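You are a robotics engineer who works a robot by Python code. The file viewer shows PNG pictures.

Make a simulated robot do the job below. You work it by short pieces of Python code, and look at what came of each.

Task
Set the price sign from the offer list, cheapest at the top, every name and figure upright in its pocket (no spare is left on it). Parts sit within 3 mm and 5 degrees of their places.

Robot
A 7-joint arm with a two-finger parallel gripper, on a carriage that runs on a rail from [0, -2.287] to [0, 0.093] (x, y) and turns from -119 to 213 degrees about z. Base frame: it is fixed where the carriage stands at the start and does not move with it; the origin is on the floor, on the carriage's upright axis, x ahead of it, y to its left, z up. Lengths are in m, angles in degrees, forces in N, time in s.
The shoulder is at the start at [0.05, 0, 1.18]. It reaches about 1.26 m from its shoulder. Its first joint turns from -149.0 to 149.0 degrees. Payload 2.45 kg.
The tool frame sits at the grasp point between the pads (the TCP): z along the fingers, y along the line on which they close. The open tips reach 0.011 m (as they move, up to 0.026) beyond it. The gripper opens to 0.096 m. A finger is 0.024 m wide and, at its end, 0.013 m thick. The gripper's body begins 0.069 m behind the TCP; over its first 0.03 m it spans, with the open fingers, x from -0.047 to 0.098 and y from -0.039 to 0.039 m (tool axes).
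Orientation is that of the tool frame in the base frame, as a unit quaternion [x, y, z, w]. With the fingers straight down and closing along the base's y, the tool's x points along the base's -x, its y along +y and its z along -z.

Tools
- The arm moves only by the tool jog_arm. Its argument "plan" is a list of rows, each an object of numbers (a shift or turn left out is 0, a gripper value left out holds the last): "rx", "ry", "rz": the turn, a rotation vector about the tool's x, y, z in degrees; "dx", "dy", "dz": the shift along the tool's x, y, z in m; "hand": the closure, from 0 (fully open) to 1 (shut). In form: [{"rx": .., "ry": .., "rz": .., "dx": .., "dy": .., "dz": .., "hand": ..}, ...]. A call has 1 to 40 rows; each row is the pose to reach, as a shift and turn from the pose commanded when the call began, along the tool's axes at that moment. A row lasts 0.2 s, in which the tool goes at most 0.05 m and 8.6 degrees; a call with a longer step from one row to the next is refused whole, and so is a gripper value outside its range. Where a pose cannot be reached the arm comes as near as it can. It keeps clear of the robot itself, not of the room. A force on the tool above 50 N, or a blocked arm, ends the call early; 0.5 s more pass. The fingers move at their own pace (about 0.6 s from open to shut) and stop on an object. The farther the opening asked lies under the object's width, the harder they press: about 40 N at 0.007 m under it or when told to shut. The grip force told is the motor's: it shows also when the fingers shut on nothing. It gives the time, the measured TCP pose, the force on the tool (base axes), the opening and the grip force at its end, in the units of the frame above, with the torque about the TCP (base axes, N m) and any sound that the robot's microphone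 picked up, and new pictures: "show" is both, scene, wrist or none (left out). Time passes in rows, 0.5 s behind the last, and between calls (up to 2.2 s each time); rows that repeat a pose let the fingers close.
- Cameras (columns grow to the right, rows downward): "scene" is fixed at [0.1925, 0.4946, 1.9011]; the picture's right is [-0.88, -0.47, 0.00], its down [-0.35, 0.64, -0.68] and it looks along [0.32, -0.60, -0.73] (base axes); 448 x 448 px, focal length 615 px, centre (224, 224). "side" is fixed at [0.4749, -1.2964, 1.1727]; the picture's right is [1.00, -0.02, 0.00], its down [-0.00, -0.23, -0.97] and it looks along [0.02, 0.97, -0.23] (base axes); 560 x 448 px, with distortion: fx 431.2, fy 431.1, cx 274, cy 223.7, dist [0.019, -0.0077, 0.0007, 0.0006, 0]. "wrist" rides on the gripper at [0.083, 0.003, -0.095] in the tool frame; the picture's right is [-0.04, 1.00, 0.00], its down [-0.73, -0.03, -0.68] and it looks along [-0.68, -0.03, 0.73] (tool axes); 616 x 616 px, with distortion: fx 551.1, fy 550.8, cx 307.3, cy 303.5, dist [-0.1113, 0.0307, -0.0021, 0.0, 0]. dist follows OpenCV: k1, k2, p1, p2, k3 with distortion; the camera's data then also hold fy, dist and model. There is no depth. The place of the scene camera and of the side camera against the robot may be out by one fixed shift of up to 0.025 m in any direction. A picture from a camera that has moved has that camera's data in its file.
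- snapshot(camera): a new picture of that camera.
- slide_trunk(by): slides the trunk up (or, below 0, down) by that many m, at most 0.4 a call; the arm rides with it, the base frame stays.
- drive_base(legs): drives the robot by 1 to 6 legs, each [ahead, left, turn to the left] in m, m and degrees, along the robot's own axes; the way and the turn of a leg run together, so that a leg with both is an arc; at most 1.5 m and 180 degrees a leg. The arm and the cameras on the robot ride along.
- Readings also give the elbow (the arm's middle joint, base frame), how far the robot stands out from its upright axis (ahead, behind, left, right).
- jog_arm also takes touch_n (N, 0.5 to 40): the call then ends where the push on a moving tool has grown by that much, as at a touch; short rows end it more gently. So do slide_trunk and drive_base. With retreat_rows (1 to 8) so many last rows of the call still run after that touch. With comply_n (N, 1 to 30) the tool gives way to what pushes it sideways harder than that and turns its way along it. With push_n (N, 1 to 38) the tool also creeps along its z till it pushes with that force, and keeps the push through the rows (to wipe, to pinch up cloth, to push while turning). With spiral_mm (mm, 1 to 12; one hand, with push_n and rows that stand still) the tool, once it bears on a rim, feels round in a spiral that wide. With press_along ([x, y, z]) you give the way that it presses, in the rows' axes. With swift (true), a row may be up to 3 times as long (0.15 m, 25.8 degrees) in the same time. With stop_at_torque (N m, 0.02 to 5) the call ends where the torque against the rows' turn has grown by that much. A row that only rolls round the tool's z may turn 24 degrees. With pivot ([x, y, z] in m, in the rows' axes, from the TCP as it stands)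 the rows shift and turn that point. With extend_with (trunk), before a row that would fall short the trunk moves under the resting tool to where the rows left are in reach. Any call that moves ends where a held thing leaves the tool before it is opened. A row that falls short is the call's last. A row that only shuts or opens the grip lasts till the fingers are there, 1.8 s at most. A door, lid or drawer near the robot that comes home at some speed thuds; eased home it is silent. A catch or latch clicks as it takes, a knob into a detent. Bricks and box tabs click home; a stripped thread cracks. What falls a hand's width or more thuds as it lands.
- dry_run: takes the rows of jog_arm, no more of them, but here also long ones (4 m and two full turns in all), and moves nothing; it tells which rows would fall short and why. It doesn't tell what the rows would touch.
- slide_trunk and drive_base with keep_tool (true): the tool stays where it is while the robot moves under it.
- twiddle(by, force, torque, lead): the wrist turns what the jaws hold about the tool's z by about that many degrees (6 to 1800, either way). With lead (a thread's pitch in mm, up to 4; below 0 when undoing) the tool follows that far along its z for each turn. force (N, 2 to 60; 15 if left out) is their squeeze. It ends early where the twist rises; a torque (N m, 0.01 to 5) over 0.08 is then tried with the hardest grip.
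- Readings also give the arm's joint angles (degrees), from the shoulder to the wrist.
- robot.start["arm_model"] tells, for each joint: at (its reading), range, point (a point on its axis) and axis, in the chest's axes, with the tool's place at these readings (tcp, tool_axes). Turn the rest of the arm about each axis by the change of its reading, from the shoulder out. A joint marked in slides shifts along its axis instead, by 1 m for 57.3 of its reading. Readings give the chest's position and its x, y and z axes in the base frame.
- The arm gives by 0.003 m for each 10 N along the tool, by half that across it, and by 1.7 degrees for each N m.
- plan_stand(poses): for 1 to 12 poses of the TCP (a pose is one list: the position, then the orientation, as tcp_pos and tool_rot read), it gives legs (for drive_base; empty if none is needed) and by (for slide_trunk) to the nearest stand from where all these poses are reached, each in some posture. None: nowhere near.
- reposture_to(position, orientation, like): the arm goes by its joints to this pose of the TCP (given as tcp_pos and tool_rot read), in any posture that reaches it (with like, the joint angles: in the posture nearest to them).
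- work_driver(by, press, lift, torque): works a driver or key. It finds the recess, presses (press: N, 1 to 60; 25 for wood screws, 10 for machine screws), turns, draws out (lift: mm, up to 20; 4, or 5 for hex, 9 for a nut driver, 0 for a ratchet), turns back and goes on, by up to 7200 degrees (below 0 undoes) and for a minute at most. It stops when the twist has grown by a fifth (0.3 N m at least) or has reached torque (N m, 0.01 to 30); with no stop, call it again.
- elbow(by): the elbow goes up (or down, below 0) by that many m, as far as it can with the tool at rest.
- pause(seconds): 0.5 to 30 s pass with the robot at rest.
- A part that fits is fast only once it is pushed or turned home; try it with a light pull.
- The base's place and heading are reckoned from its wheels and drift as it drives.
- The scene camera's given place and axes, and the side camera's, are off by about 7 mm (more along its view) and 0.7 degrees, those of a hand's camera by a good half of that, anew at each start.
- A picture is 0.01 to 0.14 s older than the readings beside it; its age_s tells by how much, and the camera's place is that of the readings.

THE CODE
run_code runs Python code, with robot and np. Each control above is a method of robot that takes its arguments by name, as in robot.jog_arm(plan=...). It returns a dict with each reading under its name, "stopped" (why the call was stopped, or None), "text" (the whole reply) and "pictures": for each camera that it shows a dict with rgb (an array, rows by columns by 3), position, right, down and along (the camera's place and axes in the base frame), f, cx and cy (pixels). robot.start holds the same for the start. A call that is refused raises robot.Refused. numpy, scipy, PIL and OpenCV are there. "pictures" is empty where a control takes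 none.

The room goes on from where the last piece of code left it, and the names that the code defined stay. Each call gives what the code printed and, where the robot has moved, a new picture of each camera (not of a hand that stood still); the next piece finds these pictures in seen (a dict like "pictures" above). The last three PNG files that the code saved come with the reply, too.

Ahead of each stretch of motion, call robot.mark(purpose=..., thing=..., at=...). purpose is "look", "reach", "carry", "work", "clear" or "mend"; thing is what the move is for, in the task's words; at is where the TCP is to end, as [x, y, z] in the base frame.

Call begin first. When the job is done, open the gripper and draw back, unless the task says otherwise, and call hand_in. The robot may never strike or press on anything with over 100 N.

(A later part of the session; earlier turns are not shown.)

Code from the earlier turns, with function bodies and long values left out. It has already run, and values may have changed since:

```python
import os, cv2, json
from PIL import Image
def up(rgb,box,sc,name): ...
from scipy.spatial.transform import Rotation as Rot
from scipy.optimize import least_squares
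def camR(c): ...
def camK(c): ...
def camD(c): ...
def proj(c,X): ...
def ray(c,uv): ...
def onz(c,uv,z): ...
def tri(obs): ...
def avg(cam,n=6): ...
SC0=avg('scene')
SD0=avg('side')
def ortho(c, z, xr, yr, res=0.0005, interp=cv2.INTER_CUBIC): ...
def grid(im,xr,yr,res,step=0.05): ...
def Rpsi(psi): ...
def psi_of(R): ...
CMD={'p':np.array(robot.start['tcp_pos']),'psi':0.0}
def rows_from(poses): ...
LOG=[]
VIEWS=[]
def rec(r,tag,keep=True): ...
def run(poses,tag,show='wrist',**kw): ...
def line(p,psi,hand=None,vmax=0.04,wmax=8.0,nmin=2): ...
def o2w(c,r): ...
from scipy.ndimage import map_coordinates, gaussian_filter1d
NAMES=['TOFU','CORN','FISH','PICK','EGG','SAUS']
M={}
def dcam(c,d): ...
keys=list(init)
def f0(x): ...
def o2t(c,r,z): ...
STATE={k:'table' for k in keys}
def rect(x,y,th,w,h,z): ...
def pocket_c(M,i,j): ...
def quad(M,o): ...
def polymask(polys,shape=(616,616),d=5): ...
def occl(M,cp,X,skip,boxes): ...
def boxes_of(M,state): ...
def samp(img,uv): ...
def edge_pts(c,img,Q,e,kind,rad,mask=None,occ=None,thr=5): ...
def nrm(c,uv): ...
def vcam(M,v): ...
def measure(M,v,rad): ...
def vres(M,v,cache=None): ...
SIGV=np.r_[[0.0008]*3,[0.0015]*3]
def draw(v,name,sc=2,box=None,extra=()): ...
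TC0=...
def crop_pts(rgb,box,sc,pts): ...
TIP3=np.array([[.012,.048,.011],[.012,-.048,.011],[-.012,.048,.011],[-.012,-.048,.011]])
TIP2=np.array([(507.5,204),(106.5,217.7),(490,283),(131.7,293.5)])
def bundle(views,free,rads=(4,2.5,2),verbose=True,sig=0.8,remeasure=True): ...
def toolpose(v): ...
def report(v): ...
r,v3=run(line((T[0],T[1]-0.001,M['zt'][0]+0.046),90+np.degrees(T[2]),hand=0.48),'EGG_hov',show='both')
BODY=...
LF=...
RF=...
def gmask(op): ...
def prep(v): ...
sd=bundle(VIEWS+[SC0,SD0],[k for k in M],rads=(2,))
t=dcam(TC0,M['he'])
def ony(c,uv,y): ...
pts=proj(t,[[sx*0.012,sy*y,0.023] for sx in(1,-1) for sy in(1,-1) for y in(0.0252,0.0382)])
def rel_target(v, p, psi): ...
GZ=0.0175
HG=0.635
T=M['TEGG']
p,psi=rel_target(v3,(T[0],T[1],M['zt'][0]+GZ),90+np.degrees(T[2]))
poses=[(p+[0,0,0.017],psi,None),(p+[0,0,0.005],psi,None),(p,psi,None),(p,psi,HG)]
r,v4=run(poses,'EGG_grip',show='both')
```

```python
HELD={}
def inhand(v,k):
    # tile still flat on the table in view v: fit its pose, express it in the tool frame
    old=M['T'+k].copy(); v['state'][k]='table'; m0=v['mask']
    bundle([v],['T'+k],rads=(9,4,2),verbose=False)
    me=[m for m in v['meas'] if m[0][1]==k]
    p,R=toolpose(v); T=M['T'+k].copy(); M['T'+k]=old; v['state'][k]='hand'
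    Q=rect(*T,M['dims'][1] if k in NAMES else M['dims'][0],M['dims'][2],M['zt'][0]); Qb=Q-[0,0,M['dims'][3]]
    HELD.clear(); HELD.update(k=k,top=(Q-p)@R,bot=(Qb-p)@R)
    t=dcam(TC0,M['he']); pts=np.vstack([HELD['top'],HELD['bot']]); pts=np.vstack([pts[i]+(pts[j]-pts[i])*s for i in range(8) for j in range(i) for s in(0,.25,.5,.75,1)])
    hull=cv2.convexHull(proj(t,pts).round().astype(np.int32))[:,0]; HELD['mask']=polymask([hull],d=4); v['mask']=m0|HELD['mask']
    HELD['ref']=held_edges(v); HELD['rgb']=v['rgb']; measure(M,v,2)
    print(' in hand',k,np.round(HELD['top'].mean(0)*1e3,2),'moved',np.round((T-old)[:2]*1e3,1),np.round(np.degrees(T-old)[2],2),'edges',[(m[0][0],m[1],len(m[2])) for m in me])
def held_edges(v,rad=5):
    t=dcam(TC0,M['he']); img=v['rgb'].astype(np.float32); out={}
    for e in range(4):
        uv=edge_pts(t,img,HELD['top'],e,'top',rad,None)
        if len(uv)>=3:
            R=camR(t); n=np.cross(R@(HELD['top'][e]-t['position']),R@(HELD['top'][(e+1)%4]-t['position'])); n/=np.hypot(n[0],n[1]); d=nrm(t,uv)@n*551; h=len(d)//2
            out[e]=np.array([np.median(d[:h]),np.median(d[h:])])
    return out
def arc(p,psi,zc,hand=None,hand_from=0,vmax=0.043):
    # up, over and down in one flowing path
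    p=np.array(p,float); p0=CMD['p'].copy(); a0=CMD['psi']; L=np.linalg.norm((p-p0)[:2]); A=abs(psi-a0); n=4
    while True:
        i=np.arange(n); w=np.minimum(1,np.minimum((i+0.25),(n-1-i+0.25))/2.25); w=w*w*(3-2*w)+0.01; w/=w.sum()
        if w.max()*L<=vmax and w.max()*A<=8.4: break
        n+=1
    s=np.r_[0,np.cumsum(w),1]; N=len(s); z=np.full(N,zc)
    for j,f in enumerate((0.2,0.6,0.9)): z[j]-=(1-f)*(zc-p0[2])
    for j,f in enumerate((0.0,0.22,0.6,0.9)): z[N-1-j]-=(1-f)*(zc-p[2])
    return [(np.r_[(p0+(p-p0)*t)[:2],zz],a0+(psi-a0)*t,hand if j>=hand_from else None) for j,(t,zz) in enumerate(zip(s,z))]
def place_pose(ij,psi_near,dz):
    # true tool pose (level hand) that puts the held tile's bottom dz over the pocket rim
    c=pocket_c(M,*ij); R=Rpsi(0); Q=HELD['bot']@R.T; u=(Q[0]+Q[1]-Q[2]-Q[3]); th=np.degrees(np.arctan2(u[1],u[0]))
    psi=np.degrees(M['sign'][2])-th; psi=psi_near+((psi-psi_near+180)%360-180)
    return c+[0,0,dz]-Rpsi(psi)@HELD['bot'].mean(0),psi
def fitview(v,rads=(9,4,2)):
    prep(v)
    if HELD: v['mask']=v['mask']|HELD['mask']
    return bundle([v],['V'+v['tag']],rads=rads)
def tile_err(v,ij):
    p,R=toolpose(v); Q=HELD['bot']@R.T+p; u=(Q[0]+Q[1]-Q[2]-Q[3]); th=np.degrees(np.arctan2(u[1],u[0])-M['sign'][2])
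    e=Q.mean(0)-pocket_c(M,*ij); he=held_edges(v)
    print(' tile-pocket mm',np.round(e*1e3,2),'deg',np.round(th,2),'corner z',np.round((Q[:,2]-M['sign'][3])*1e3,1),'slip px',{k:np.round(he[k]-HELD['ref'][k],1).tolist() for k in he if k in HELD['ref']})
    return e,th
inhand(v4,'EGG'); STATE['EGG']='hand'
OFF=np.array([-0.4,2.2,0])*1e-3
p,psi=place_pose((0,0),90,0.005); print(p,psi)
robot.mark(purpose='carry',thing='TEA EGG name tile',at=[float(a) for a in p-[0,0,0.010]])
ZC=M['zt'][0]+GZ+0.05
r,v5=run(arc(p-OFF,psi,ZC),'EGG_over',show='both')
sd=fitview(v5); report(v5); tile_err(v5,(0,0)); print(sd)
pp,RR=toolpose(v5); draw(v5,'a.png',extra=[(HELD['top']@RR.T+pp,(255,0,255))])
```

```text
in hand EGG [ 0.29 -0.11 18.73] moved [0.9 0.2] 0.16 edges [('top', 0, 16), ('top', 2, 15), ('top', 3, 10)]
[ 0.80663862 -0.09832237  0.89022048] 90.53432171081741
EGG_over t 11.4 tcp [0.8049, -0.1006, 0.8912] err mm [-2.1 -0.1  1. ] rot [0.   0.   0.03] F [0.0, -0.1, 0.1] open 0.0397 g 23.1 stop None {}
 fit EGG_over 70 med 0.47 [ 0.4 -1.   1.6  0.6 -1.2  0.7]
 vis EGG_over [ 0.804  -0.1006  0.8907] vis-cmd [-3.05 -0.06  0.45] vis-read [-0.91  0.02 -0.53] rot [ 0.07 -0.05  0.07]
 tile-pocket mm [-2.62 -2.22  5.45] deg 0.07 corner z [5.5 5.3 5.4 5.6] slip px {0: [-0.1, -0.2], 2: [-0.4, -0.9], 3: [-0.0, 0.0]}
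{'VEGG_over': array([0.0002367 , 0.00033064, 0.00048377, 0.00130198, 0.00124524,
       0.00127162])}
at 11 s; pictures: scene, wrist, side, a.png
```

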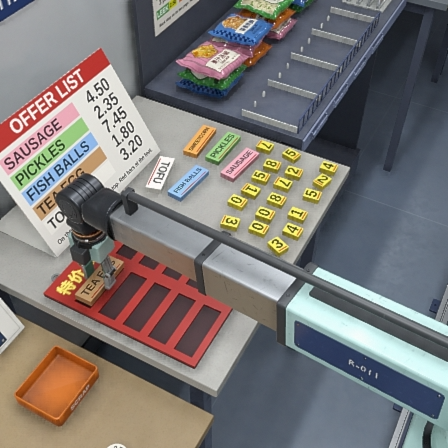

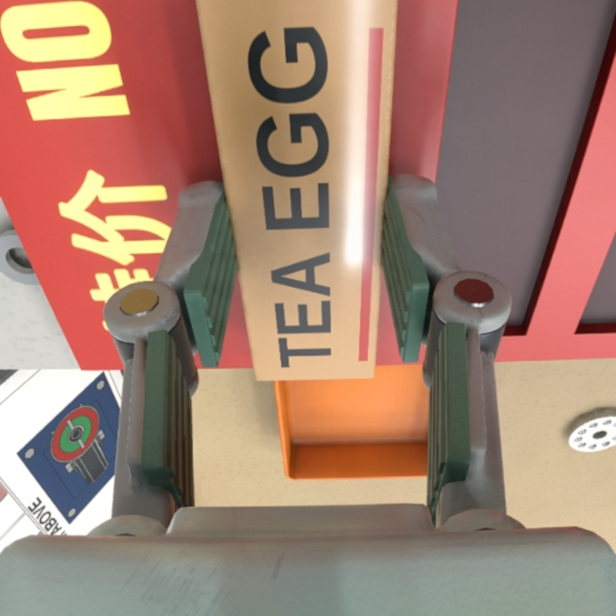

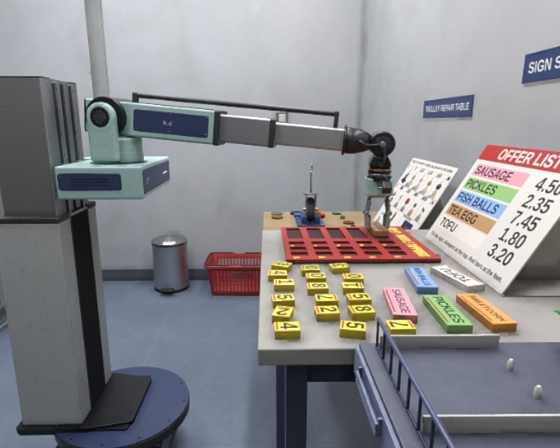

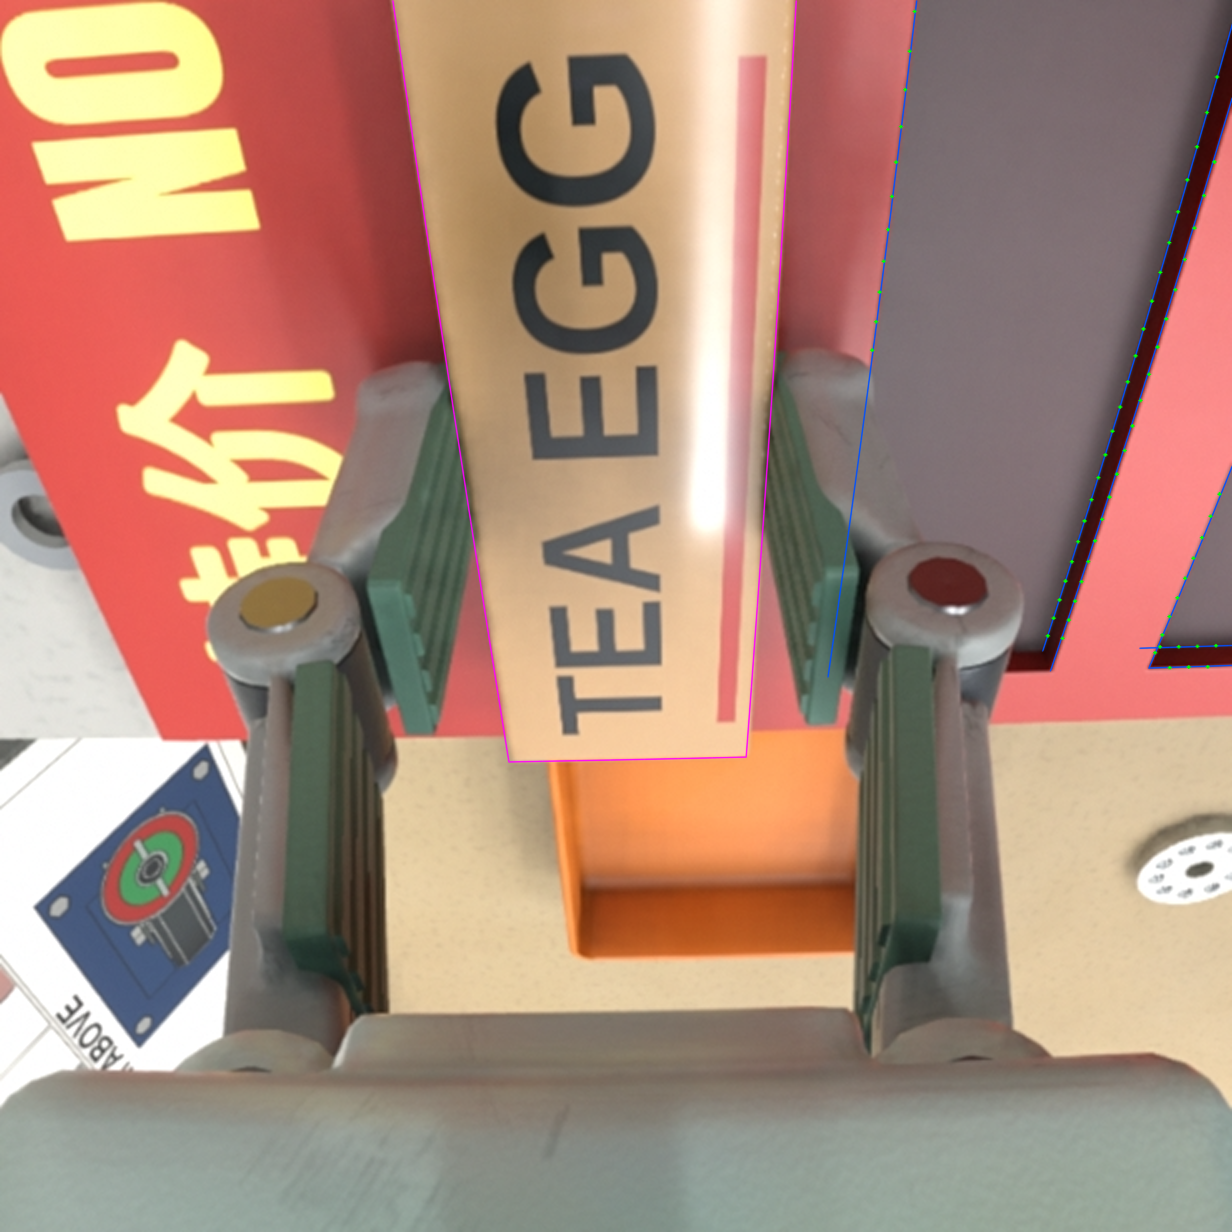

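```python
M['fo']=np.array([0.2095,-0.156,0.179,-0.141]); M['bev']=np.array([0.0004])
_quad=quad
def quad(M,o):
    if o[0]=='face':
        x,y,th,z=M['sign']; f=M['fo']; a=(f[0]+f[1])/2; b=(f[2]+f[3])/2
        return rect(x+a*np.cos(th)-b*np.sin(th),y+a*np.sin(th)+b*np.cos(th),th,f[2]-f[3],f[0]-f[1],z)
    return _quad(M,o)
GAM=2.2
def lin(rgb): return (255*(rgb/255.)**GAM).astype(np.float32)
import inspect
def edge_pts(c,img,Q,e,kind,rad,mask=None,occ=None,thr=4):
    A,B=Q[e],Q[(e+1)%4]; cen=Q.mean(0)
    L=np.linalg.norm(B-A); n=10 if L<0.06 else (26 if L<0.2 else 70)
    t=np.linspace(0.004/L,1-0.004/L,n); X=A+(B-A)*t[:,None]
    Y=(X-c['position'])@camR(c).T; ok=(Y[:,2]>0.02)&(np.hypot(Y[:,0],Y[:,1])<0.95*Y[:,2])
    if not ok.any(): return np.zeros((0,2))
    uv=proj(c,X); tg=proj(c,X+(B-A)*0.01)-uv; tg/=np.linalg.norm(tg,axis=1,keepdims=True)
    od=(A+B)/2-cen; od/=np.linalg.norm(od); ov=proj(c,X+od*0.001)-uv
    nr=np.c_[tg[:,1],-tg[:,0]]; nr*=np.sign((nr*ov).sum(1))[:,None]
    H,W=img.shape[:2]; ok&=(uv[:,0]>rad+2)&(uv[:,0]<W-rad-3)&(uv[:,1]>rad+2)&(uv[:,1]<H-rad-3)
    if mask is not None:
        ui=np.clip(uv,0,[W-1,H-1]).round().astype(int); ok&=~mask[ui[:,1],ui[:,0]]
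    if ok.sum()<2: return np.zeros((0,2))
    if occ is not None: ok&=~occ(X)
    if ok.sum()<2: return np.zeros((0,2))
    uv,nr,tg,X=uv[ok],nr[ok],tg[ok],X[ok]; s=np.arange(-rad-1.5,rad+1.51,0.25)
    pr=np.mean([samp(img,uv[:,None]+nr[:,None]*s[None,:,None]+tg[:,None]*q) for q in(-1,0,1)],0)
    g=gaussian_filter1d(pr,2.4,axis=1,order=1,mode='nearest')*4; mag=np.linalg.norm(g,axis=2)
    if kind=='top':
        a,b=np.meshgrid(np.linspace(.05,.95,12),np.linspace(.05,.95,12)); Pn=Q[0]+a.ravel()[:,None]*(Q[1]-Q[0])+b.ravel()[:,None]*(Q[3]-Q[0])
        pu=proj(c,Pn); pu=pu[(pu[:,0]>0)&(pu[:,0]<W-1)&(pu[:,1]>0)&(pu[:,1]<H-1)]
        if mask is not None and len(pu): pu=pu[~mask[pu[:,1].astype(int),pu[:,0].astype(int)]]
        if len(pu)<5: return np.zeros((0,2))
        cc=samp(img,pu); ref=np.median(cc[cc.sum(1)>=np.median(cc.sum(1))],0)
        mag=mag*(((pr-ref)*g).sum(2)>0)
    elif kind=='rim': mag=np.maximum(g[...,0],0)*1.3
    elif kind=='floor': mag=np.maximum(-g[...,1],0)*3
    elif kind=='face': mag=np.maximum(g[...,1]-g[...,0],0)
    elif kind=='bot': mag=mag*2
    w=mag*np.exp(-0.5*(s/(rad*1.0))**2); i=w.argmax(1); out=[]
    for q in range(len(uv)):
        j=i[q]
        while 0<j<len(s)-1 and max(mag[q,j-1],mag[q,j+1])>mag[q,j]: j+=1 if mag[q,j+1]>mag[q,j-1] else -1
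        if j<=1 or j>=len(s)-2 or mag[q,j]<thr: continue
        a,b,cc_=mag[q,j-1:j+2]; dn=a-2*b+cc_; off=0.5*(a-cc_)/dn if dn<0 else 0
        out.append(uv[q]+nr[q]*(s[j]+0.25*off))
    return np.array(out).reshape(-1,2)
def measure(M,v,rad):
    c=vcam(M,v); img=lin(v['rgb']); st=v['state']; B=boxes_of(M,st); out=[]; cp=c['position']; sh=[]
    filled=[s for s in st.values() if isinstance(s,tuple)]
    objs=[(a,k) for k in st if st[k]=='table' for a in(('top','bot') if v['kind']!='scene' else('top',))]
    objs+=[(a,i,j) for i in range(5) for j in range(4) if (i,j) not in filled for a in(('rim','floor') if v['kind']=='wrist' else ('rim',)) if v['kind']!='side']
    objs+=[('face',None)]+[('set',k) for k in st if isinstance(st[k],tuple) and 'P'+k in M]
    Z=np.array([0,0,1.])
    for o in objs:
        Q=quad(M,o); cen=Q.mean(0)
        for e in range(4):
            mid=(Q[e]+Q[(e+1)%4])/2; od=(mid-cen)/np.linalg.norm(mid-cen); vd=(cp-mid); fac=od@vd/vd[2]
            if o[0]=='bot' and fac<0.25: continue
            if o[0]=='floor' and fac>-0.4: continue
            uv=edge_pts(c,img,Q,e,'top' if o[0]=='set' else o[0],rad,v.get('mask'),lambda X:occl(M,cp,X,o[1],B))
            if len(uv)>=3:
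                out.append((o,e,uv,nrm(v,uv))); n=(od-fac*Z)/np.hypot(1,fac)
                if o[0] in('top','set'): sh.append(-od-Z+(n if fac<0.05 else (od+Z)/2**.5))
                elif o[0]=='bot': sh.append(-od+Z+n)
                else: sh.append(0*Z)
    v['meas']=out; v['sh']=np.array(sh)
    if out:
        v['N']=np.concatenate([m[3] for m in out]); v['I']=np.concatenate([[i]*len(m[3]) for i,m in enumerate(out)])
_quad2=quad
def quad(M,o):
    if o[0]=='set':
        k=o[1]; c=pocket_c(M,*PLAN[k]); d=M['dims']; P=M['P'+k]
        return rect(c[0]+P[0],c[1]+P[1],M['sign'][2]+P[2],d[1] if k in NAMES else d[0],d[2],c[2]-M['sg'][7]+d[3])
    return _quad2(M,o)
def vres(M,v,cache=None):
    c=vcam(M,v); R=camR(c); cache={} if cache is None else cache; A=[];B=[]
    for o,e,_,_ in v['meas']:
        if o not in cache: cache[o]=quad(M,o)
        A.append(cache[o][e]);B.append(cache[o][(e+1)%4])
    s=v['sh']*M['bev'][0]-c['position']
    n=np.cross((np.array(A)+s)@R.T,(np.array(B)+s)@R.T); n/=np.hypot(n[:,0],n[:,1])[:,None]
    return (n[v['I']]*v['N']).sum(1)*v['f']*(1 if v['kind']=='wrist' else 0.6)
import copy
Msave=copy.deepcopy(M)
for GAM in (1.0,2.2,1.5):
    sd=bundle(VIEWS+[SC0],[k for k in M if k!='side'],rads=(5,2))
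    print('GAM',GAM)
    for k in ['he','zt','dims','bev','sign','sg','fo']: print(k,np.round(M[k]*1e3,2),np.round(sd[k]*1e3,2))
    report(v5); tile_err(v5,(0,0))
```

```text
fit start 846 med 0.18 [ 0.3  0.1 -0.2  0.4  1.8 -0.2]
 fit way1 1876 med 0.11 [ 0.1  0.1 -1.1 -0.8 -0.3 -1.5]
 fit way2 1490 med 0.1 [-0.4 -0.6  0.5 -0.7 -0.7  0.2]
 fit EGG_hov 554 med 0.12 [ 0.2  0.3 -0.3 -0.   1.4  0.5]
 fit EGG_grip 287 med 0.16 [-0.6  0.3 -0.4  1.1 -1.1  0.6]
 fit EGG_over 95 med 0.36 [ 0.1 -0.4  1.2  0.1 -1.3  0.2]
 fit scene 2392 med 0.08 [0.]
GAM 1.0
he [-0.12  1.66 -3.19 -1.17  0.63 -2.12] [0.28 0.28 0.59 0.77 1.06 1.1 ]
zt [853.19] [0.64]
dims [ 29.53 119.49  39.51  14.55] [0.1  0.17 0.09 0.11]
bev [-0.52] [0.18]
sign [ 687.53 -201.97    5.14  851.85] [0.46 0.45 1.3  0.64]
sg [103.01 -52.03 -96.02  59.99  30.91 121.22  41.34   5.25] [0.28 0.1  0.11 0.03 0.08 0.48 0.05 0.04]
fo [ 209.6  -155.27  178.68 -141.92] [0.23 0.19 0.36 0.15]
 vis EGG_over [ 0.8043 -0.1004  0.8913] vis-cmd [-2.72  0.15  1.11] vis-read [-0.58  0.23  0.13] rot [ 0.1  -0.07  0.09]
 tile-pocket mm [-2.53 -2.26  5.94] deg 0.12 corner z [6.  5.8 5.8 6.1] slip px {0: [-0.2, -0.2], 2: [-0.1, -0.5], 3: [0.1, 0.2]}
 fit start 842 med 0.19 [ 0.3  0.1 -0.   0.2  1.7 -0.3]
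 fit way1 1872 med 0.08 [ 0.1 -0.  -1.  -1.1 -0.2 -1.5]
 fit way2 1491 med 0.08 [-0.4 -0.6  0.6 -1.  -0.5  0.3]
 fit EGG_hov 555 med 0.09 [ 0.3  0.3 -0.3  0.   1.3  0.4]
 fit EGG_grip 279 med 0.1 [-0.6  0.4 -0.3  1.1 -1.1  0.6]
 fit EGG_over 95 med 0.18 [ 0.1 -0.4  0.7  0.8 -1.3  0.4]
 fit scene 2392 med 0.06 [0.]
GAM 2.2
he [-0.14  1.7  -3.16 -0.93  0.87 -2.54] [0.28 0.28 0.59 0.78 1.05 1.09]
zt [853.17] [0.64]
dims [ 29.45 119.32  39.47  15.07] [0.1  0.17 0.09 0.11]
bev [-0.41] [0.18]
sign [ 687.32 -201.7     5.86  851.76] [0.46 0.45 1.28 0.64]
sg [102.98 -52.03 -96.03  59.99  31.67 121.51  41.76   5.87] [0.26 0.1  0.11 0.03 0.08 0.44 0.04 0.04]
fo [ 210.26 -154.98  178.23 -141.89] [0.22 0.14 0.35 0.15]
 vis EGG_over [ 0.8043 -0.1008  0.8917] vis-cmd [-2.77 -0.29  1.43] vis-read [-0.63 -0.21  0.45] rot [ 0.06 -0.06  0.08]
 tile-pocket mm [-2.31 -3.04  6.35] deg 0.07 corner z [6.4 6.3 6.3 6.4] slip px {0: [-0.1, -0.2], 2: [-0.1, -0.6], 3: [0.1, 0.2]}
 fit start 843 med 0.18 [ 0.3  0.1 -0.1  0.3  1.7 -0.2]
 fit way1 1875 med 0.09 [ 0.1  0.  -1.1 -1.  -0.3 -1.6]
 fit way2 1489 med 0.08 [-0.5 -0.6  0.5 -0.8 -0.5  0.2]
 fit EGG_hov 552 med 0.1 [ 0.3  0.3 -0.3  0.   1.4  0.4]
 fit EGG_grip 284 med 0.12 [-0.6  0.4 -0.3  1.1 -1.1  0.6]
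 fit EGG_over 95 med 0.16 [ 0.2 -0.5  1.   0.5 -1.2  0.3]
 fit scene 2392 med 0.06 [0.]
GAM 1.5
he [-0.13  1.69 -3.13 -1.    0.82 -2.37] [0.28 0.28 0.59 0.77 1.05 1.09]
zt [853.15] [0.64]
dims [ 29.49 119.41  39.5   14.79] [0.1  0.17 0.09 0.11]
bev [-0.47] [0.18]
sign [ 687.39 -201.78    5.66  851.77] [0.46 0.45 1.29 0.64]
sg [102.99 -52.03 -96.02  59.99  31.25 121.27  41.54   5.54] [0.27 0.1  0.11 0.03 0.08 0.46 0.05 0.04]
fo [ 209.88 -154.98  178.25 -141.93] [0.22 0.14 0.34 0.14]
 vis EGG_over [ 0.8043 -0.1006  0.8915] vis-cmd [-2.79 -0.09  1.25] vis-read [-0.65 -0.01  0.27] rot [ 0.08 -0.06  0.08]
 tile-pocket mm [-2.42 -2.74  6.16] deg 0.08 corner z [6.2 6.  6.1 6.3] slip px {0: [-0.1, -0.2], 2: [-0.1, -0.5], 3: [0.1, 0.2]}
at 11 s; pictures: none, as the robot has not moved
```

```python
GAM=2.2; M['bev']=np.array([0.0])
def held_edges(v,rad=5):
    t=dcam(TC0,M['he']); img=lin(v['rgb']); out={}
    for e in range(4):
        uv=edge_pts(t,img,HELD['top'],e,'top',rad,None)
        if len(uv)>=3:
            R=camR(t); n=np.cross(R@(HELD['top'][e]-t['position']),R@(HELD['top'][(e+1)%4]-t['position'])); n/=np.hypot(n[0],n[1]); d=nrm(t,uv)@n*551; h=len(d)//2
            out[e]=np.array([np.median(d[:h]),np.median(d[h:])])
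    return out
sd=bundle(VIEWS+[SC0],[k for k in M if k not in('side','bev')],rads=(2,))
for k in ['he','zt','dims','sign','sg','fo']: print(k,np.round(M[k]*1e3,2),np.round(sd[k]*1e3,2))
v4['mask']=gmask(v4['open']); inhand(v4,'EGG')
e,th=tile_err(v5,(0,0))
p=CMD['p']-e+[0,0,0.002]; psi=CMD['psi']-th
r,v6=run([(p+[0,0,0.0015],psi,None),(p,psi,None)],'EGG_rim')
fitview(v6); report(v5); report(v6); tile_err(v6,(0,0))
```

```text
fit start 844 med 0.18 [ 0.3  0.1 -0.1  0.2  1.6 -0.4]
 fit way1 1873 med 0.08 [ 0.1 -0.  -1.  -1.1 -0.2 -1.5]
 fit way2 1487 med 0.08 [-0.5 -0.6  0.6 -0.9 -0.5  0.3]
 fit EGG_hov 553 med 0.09 [ 0.3  0.3 -0.3 -0.   1.3  0.4]
 fit EGG_grip 285 med 0.09 [-0.6  0.4 -0.3  1.1 -1.   0.6]
 fit EGG_over 95 med 0.17 [ 0.1 -0.5  0.8  0.8 -1.3  0.4]
 fit scene 2392 med 0.06 [0.]
he [-0.14  1.7  -3.15 -0.86  0.88 -2.51] [0.28 0.28 0.59 0.78 1.05 1.09]
zt [853.27] [0.64]
dims [ 29.65 119.56  39.67  15.3 ] [0.04 0.14 0.05 0.05]
sign [ 687.32 -201.7     5.8   851.73] [0.46 0.45 1.28 0.64]
sg [102.96 -52.03 -96.03  59.99  31.67 121.49  41.76   5.87] [0.27 0.1  0.11 0.03 0.08 0.46 0.04 0.04]
fo [ 210.24 -154.98  178.24 -141.88] [0.23 0.14 0.35 0.15]
 in hand EGG [ 0.09 -0.15 18.9 ] moved [0.9 0.1] 0.19 edges [('top', 0, 16), ('top', 2, 15), ('top', 3, 10)]
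 tile-pocket mm [-2.27 -2.79  5.69] deg 0.11 corner z [5.7 5.6 5.7 5.8] slip px {0: [-1.4, -0.4], 2: [-1.2, -0.9], 3: [-0.0, -0.1]}
EGG_rim t 12.2 tcp [0.8088, -0.0973, 0.8868] err mm [-0.5  0.4  0.3] rot [0.   0.   0.14] F [-0.3, -0.1, -0.7] open 0.0397 g 22.8 stop None {}
 fit EGG_rim 80 med 0.12 [ 0.2  0.4 -0.5  0.3 -1.6 -0.1]
 vis EGG_over [ 0.8043 -0.1008  0.8916] vis-cmd [-2.76 -0.26  1.4 ] vis-read [-0.63 -0.18  0.42] rot [ 0.06 -0.06  0.08]
 vis EGG_rim [ 0.8066 -0.0976  0.8875] vis-cmd [-2.7   0.17  0.99] vis-read [-2.19 -0.26  0.72] rot [-0.03 -0.02  0.18]
 tile-pocket mm [0.04 0.38 1.59] deg 0.1 corner z [1.5 1.6 1.7 1.6] slip px {0: [-1.3, -0.5], 2: [-1.2, -0.9], 3: [-0.1, -0.2]}
at 12 s; pictures: scene, wrist, side
```

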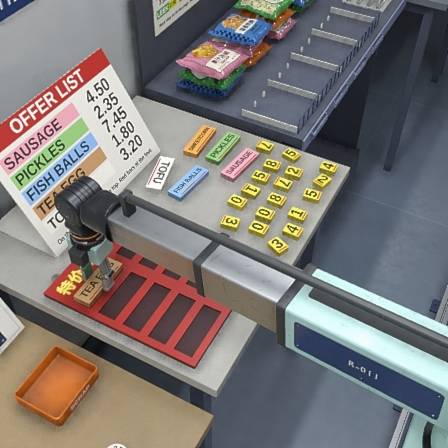

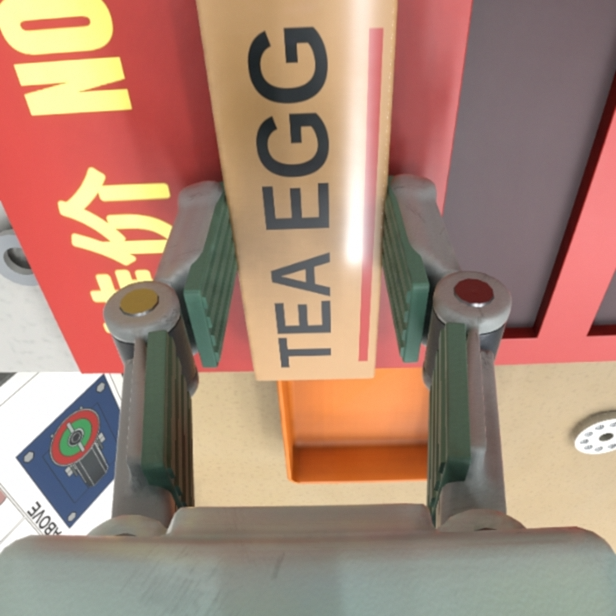

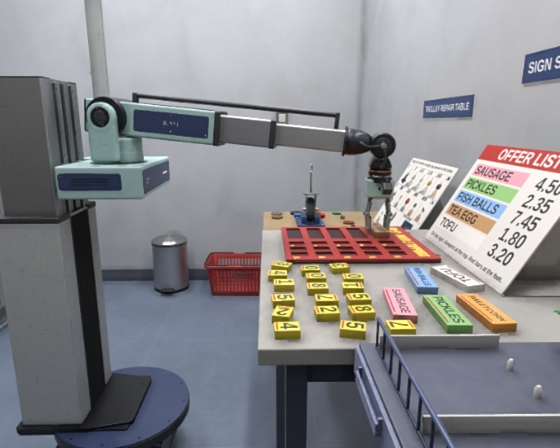

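```python
p=CMD['p']+[0,-0.0002,0]; psi=CMD['psi']
r,v7=run([(p-[0,0,d],psi,None) for d in(0.003,0.006,0.008)],'EGG_in',touch_n=5)
fitview(v7); report(v7); tile_err(v7,(0,0))
```

```text
EGG_in t 13.0 tcp [0.809, -0.0973, 0.8802] err mm [-0.3  0.6  1.7] rot [0.   0.   0.06] F [-0.4, 0.2, 2.2] open 0.0397 g 23.0 stop None {}
 fit EGG_in 75 med 0.15 [ 0.9 -0.1  0.2  0.4 -0.   0.8]
 vis EGG_in [ 0.8072 -0.0974  0.8804] vis-cmd [-2.14  0.49  1.91] vis-read [-1.83 -0.14  0.24] rot [-0.04 -0.02  0.09]
 tile-pocket mm [ 0.6   0.49 -5.49] deg 0.01 corner z [-5.6 -5.5 -5.4 -5.5] slip px {0: [-1.3, -0.4], 2: [-1.1, -0.7], 3: [-0.1, -0.1]}
at 13 s; pictures: scene, wrist, side
```

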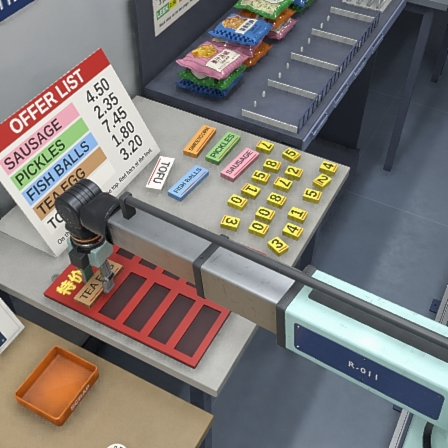

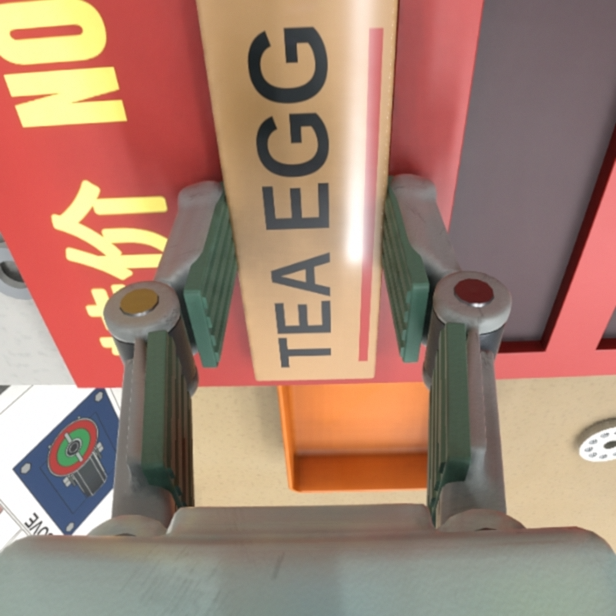

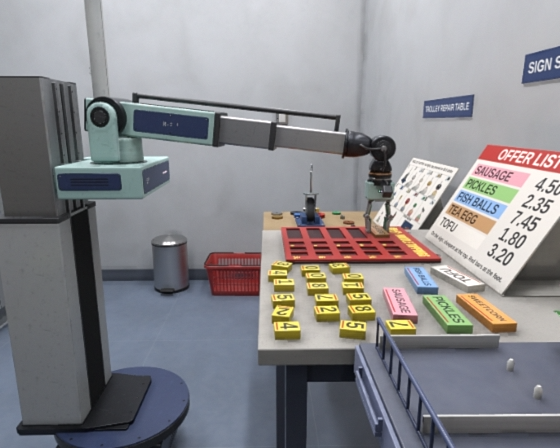

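```python
ORDER=['EGG','1a','8b','0a','PICK','2a','3a','5a','TOFU','3f','2b','0c','SAUS','4a','5c','0b','FISH','7b','4b','5b']
PLAN={k:(i//4,i%4) for i,k in enumerate(ORDER)}
FULL={'EGG':'TEA EGG','PICK':'PICKLES','TOFU':'TOFU','SAUS':'SAUSAGE','FISH':'FISH BALLS'}
def thing(k): return FULL[k]+' name tile' if k in FULL else 'figure %s for the %s price'%(k[0],FULL[ORDER[PLAN[k][0]*4]])
def pdist(P,Q):
    Pp=np.vstack([P[e,:2]+(P[(e+1)%4,:2]-P[e,:2])*np.linspace(0,1,25)[:,None] for e in range(4)])*1e3
    return min(-cv2.pointPolygonTest((Q[:,:2]*1e3).astype(np.float32),(float(a),float(b)),True) for a,b in Pp)
def room(k,left,op=0.0475):
    x,y,th=M['T'+k]; out=[]
    for s in(1,-1):
        d=s*(op/2+0.0065); F=rect(x+d*np.cos(th),y+d*np.sin(th),th,0.024,0.013,0)
        out.append(min((round(pdist(F,quad(M,('top',o))),1),o) for o in left if o!=k))
    return out
left=[k for k in keys if k!='EGG']
for k in ORDER[1:]: print(k,room(k,left)); left.remove(k)
cs=vcam(M,SC0); print('list foot',onz(cs,[(562/3.5-.4,40+395/3.5-.4),(197/3.5-.4,40+757/3.5-.4)],0.839))
HO=0.51; GZ=0.0182; ZC=M['zt'][0]+GZ+0.048
def off(v): return toolpose(v)[0]-v['cmd']
def fl(p): return [round(float(a),4) for a in p]
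def wrap(a,near): return near+((a-near+180)%360-180)
def release_and_reach(k,psi_near,o):
    k0=HELD['k']
    robot.mark(purpose='clear',thing=thing(k0),at=fl(CMD['p']))
    r=robot.jog_arm(plan=[{'hand':HO}]); print(' let go',r['opening'],r['wrist_force'],r['stopped'])
    assert r['opening']>0.045 and r['stopped'] is None
    STATE[k0]=PLAN[k0]; HELD.clear(); T=M['T'+k]
    robot.mark(purpose='reach',thing=thing(k),at=fl([T[0],T[1],M['zt'][0]+GZ]))
    r,v=run(arc(np.array([T[0],T[1],M['zt'][0]+0.034])-o,wrap(90+np.degrees(T[2]),psi_near) if abs(wrap(90+np.degrees(T[2]),psi_near)-psi_near)<=90 else wrap(-90+np.degrees(T[2]),psi_near),ZC),k+'_hov')
    assert r['stopped'] is None
    fitview(v); report(v); return v
def grip(k,v):
    old=M['T'+k].copy(); bundle([v],['T'+k],rads=(6,2),verbose=False); T=M['T'+k]
    print(' tile shift',np.round((T-old)[:2]*1e3,2),np.round(np.degrees(T-old)[2],2)); assert np.linalg.norm((T-old)[:2])<0.0015
    ps=90+np.degrees(T[2]); ps=CMD['psi']+((ps-CMD['psi']+90)%180-90)
    p,psi=rel_target(v,(T[0],T[1],M['zt'][0]+GZ),ps); assert np.linalg.norm((p-CMD['p'])[:2])<0.005
    r,w=run([(p+[0,0,0.011],psi,None),(p+[0,0,0.004],psi,None),(p,psi,None),(p,psi,HG)],k+'_grip')
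    assert r['stopped'] is None and 0.038<r['opening']<0.0415 and r['gripper_force']>10
    prep(w); w['state'][k]='hand'
    t=dcam(TC0,M['he']); hw=0.061 if k in NAMES else 0.016
    m0=w['mask']; w['mask']=m0|polymask([cv2.convexHull(proj(t,[[a,b,c] for a in np.linspace(-hw,hw,5) for b in(-.021,.021) for c in(GZ-.001,GZ+.016)]).round().astype(np.int32))[:,0]],d=3)
    bundle([w],['V'+w['tag']],rads=(9,4,2)); w['mask']=m0; report(w); inhand(w,k); STATE[k]='hand'; return w
def carry(k,o,psi_near):
    p,psi=place_pose(PLAN[k],psi_near,0.0045)
    robot.mark(purpose='carry',thing=thing(k),at=fl(p-[0,0,0.0104]))
    r,v=run(arc(p-o,psi,ZC),k+'_over'); assert r['stopped'] is None
    fitview(v); report(v); tile_err(v,PLAN[k]); return v
def showheld(v,name='a.png'):
    pp,RR=toolpose(v); draw(v,name,extra=[(HELD['top']@RR.T+pp,(255,0,255)),(HELD['bot']@RR.T+pp,(255,0,255))])
v=release_and_reach('1a',90,np.array([-0.5,2.5,0])*1e-3)
```

```text
1a [(7.9, '8b'), (27.3, '4a')]
8b [(11.7, '1f'), (30.5, '0c')]
0a [(27.4, '1f'), (19.0, '0c')]
PICK [(10.5, 'CORN'), (14.9, 'SAUS')]
2a [(2.6, '8a'), (18.4, '2b')]
3a [(6.3, '0b'), (41.3, '4a')]
5a [(11.9, 'SAUS'), (2.2, '7b')]
TOFU [(17.2, 'FISH'), (73.8, 'FISH')]
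3f [(9.6, '0b'), (70.1, '0b')]
2b [(2.2, '4b'), (4.8, '5c')]
0c [(23.3, '0b'), (22.2, '4a')]
SAUS [(60.0, 'FISH'), (21.1, '8a')]
4a [(16.2, '0b'), (76.1, '0b')]
5c [(21.7, '7b'), (81.9, '7b')]
0b [(78.6, '1f'), (108.7, '1f')]
FISH [(79.8, 'CORN'), (94.2, '1f')]
7b [(61.1, '8a'), (25.2, '8a')]
4b [(43.7, '5b'), (104.2, '5b')]
5b [(17.0, '7a'), (39.2, '8a')]
list foot [[ 0.93270803 -0.53535065  0.839     ]
 [ 0.94486028 -0.1225622   0.839     ]]
 let go 0.0472 [-0.3, 0.7, -0.4] None
1a_hov t 17.8 tcp [0.5224, -0.495, 0.888] err mm [-0.8  0.6  0.7] rot [0.   0.   0.17] F [0.2, 0.1, -0.2] open 0.0472 g 0.0 stop None {}
 fit 1a_hov 367 med 0.3 [ 0.2 -0.8 -0.7  0.  -1.4 -0.9]
 vis 1a_hov [ 0.5215 -0.4958  0.888 ] vis-cmd [-1.74 -0.19  0.75] vis-read [-0.95 -0.78  0.02] rot [ 0.01 -0.09  0.25]
at 18 s; pictures: scene, wrist, side
```

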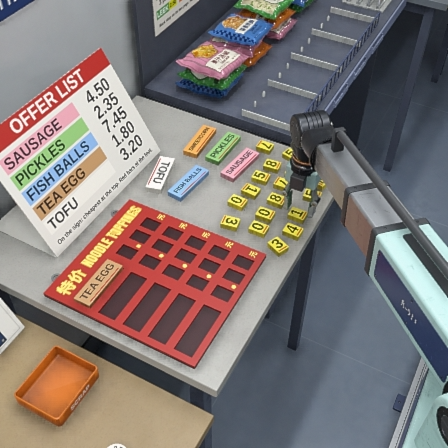

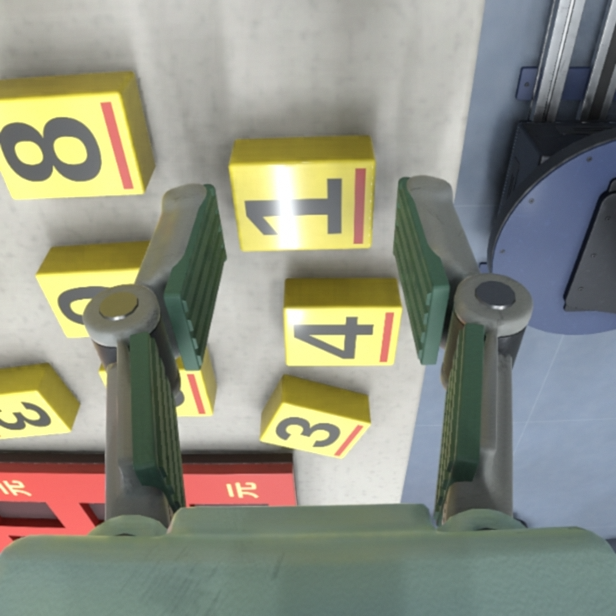

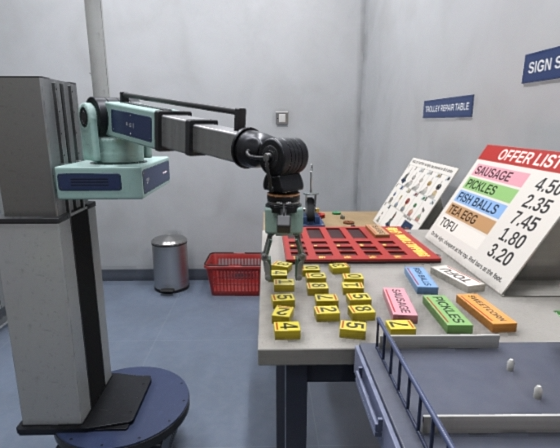

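```python
ORDER=['EGG','1a','8b','0a','PICK','2a','3a','5c','TOFU','3f','2b','0c','SAUS','4a','5b','0b','FISH','7b','4b','5a']
PLAN={k:(i//4,i%4) for i,k in enumerate(ORDER)}
sd=bundle(VIEWS+[SC0],[k for k in M if k not in('side','bev')],rads=(2,),verbose=False)
for k in ['he','zt','dims','sign','sg']: print(k,np.round(M[k]*1e3,2))
print(np.median(np.abs(vres(M,v))))
w=grip('1a',v); showheld(w,'a.png')
v=carry('1a',off(w),90); showheld(v,'b.png')
```

```text
he [ 0.01  1.74 -3.31 -0.51  0.09 -2.11]
zt [853.31]
dims [ 29.66 119.55  39.69  15.3 ]
sign [ 687.5  -201.76    5.16  851.77]
sg [102.94 -52.02 -95.99  59.99  31.65 121.49  41.78   5.89]
0.2691216738398125
 tile shift [-0.14 -0.01] 0.25
1a_grip t 19.6 tcp [0.5234, -0.4919, 0.8704] err mm [-0.8  1.1 -0.4] rot [0.   0.   0.13] F [0.4, 0.5, 0.6] open 0.04 g 23.6 stop None {}
 fit 1a_grip 224 med 0.24 [ 0.2 -0.1 -0.5 -0.8 -2.3 -0.4]
 vis 1a_grip [ 0.5231 -0.4928  0.8716] vis-cmd [-1.08  0.23  0.79] vis-read [-0.26 -0.9   1.18] rot [-0.02 -0.09  0.17]
 in hand 1a [-0.1   0.66 18.26] moved [-0.   0.3] 0.66 edges [('top', 1, 9), ('top', 3, 10), ('bot', 1, 10)]
1a_over t 23.1 tcp [0.8081, -0.1997, 0.8886] err mm [-1.1  1.8 -0.4] rot [-0.24 -0.08 -0.05] F [-0.8, -0.6, 0.1] open 0.04 g 22.9 stop None {}
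 fit 1a_over 200 med 0.12 [ 1.1  1.2 -0.5  2.  -0.2 -0.8]
 vis 1a_over [ 0.8072 -0.2     0.8894] vis-cmd [-2.02  1.53  0.31] vis-read [-0.88 -0.26  0.76] rot [-0.18 -0.16 -0.01]
 tile-pocket mm [-0.84  1.2   4.02] deg -0.01 corner z [4.  4.1 4.  4. ] slip px {0: [-0.3, -0.2], 1: [-2.1, -0.2], 2: [1.5, 0.6], 3: [-0.1, -0.2]}
at 23 s; pictures: scene, wrist, side, a.png, b.png
```

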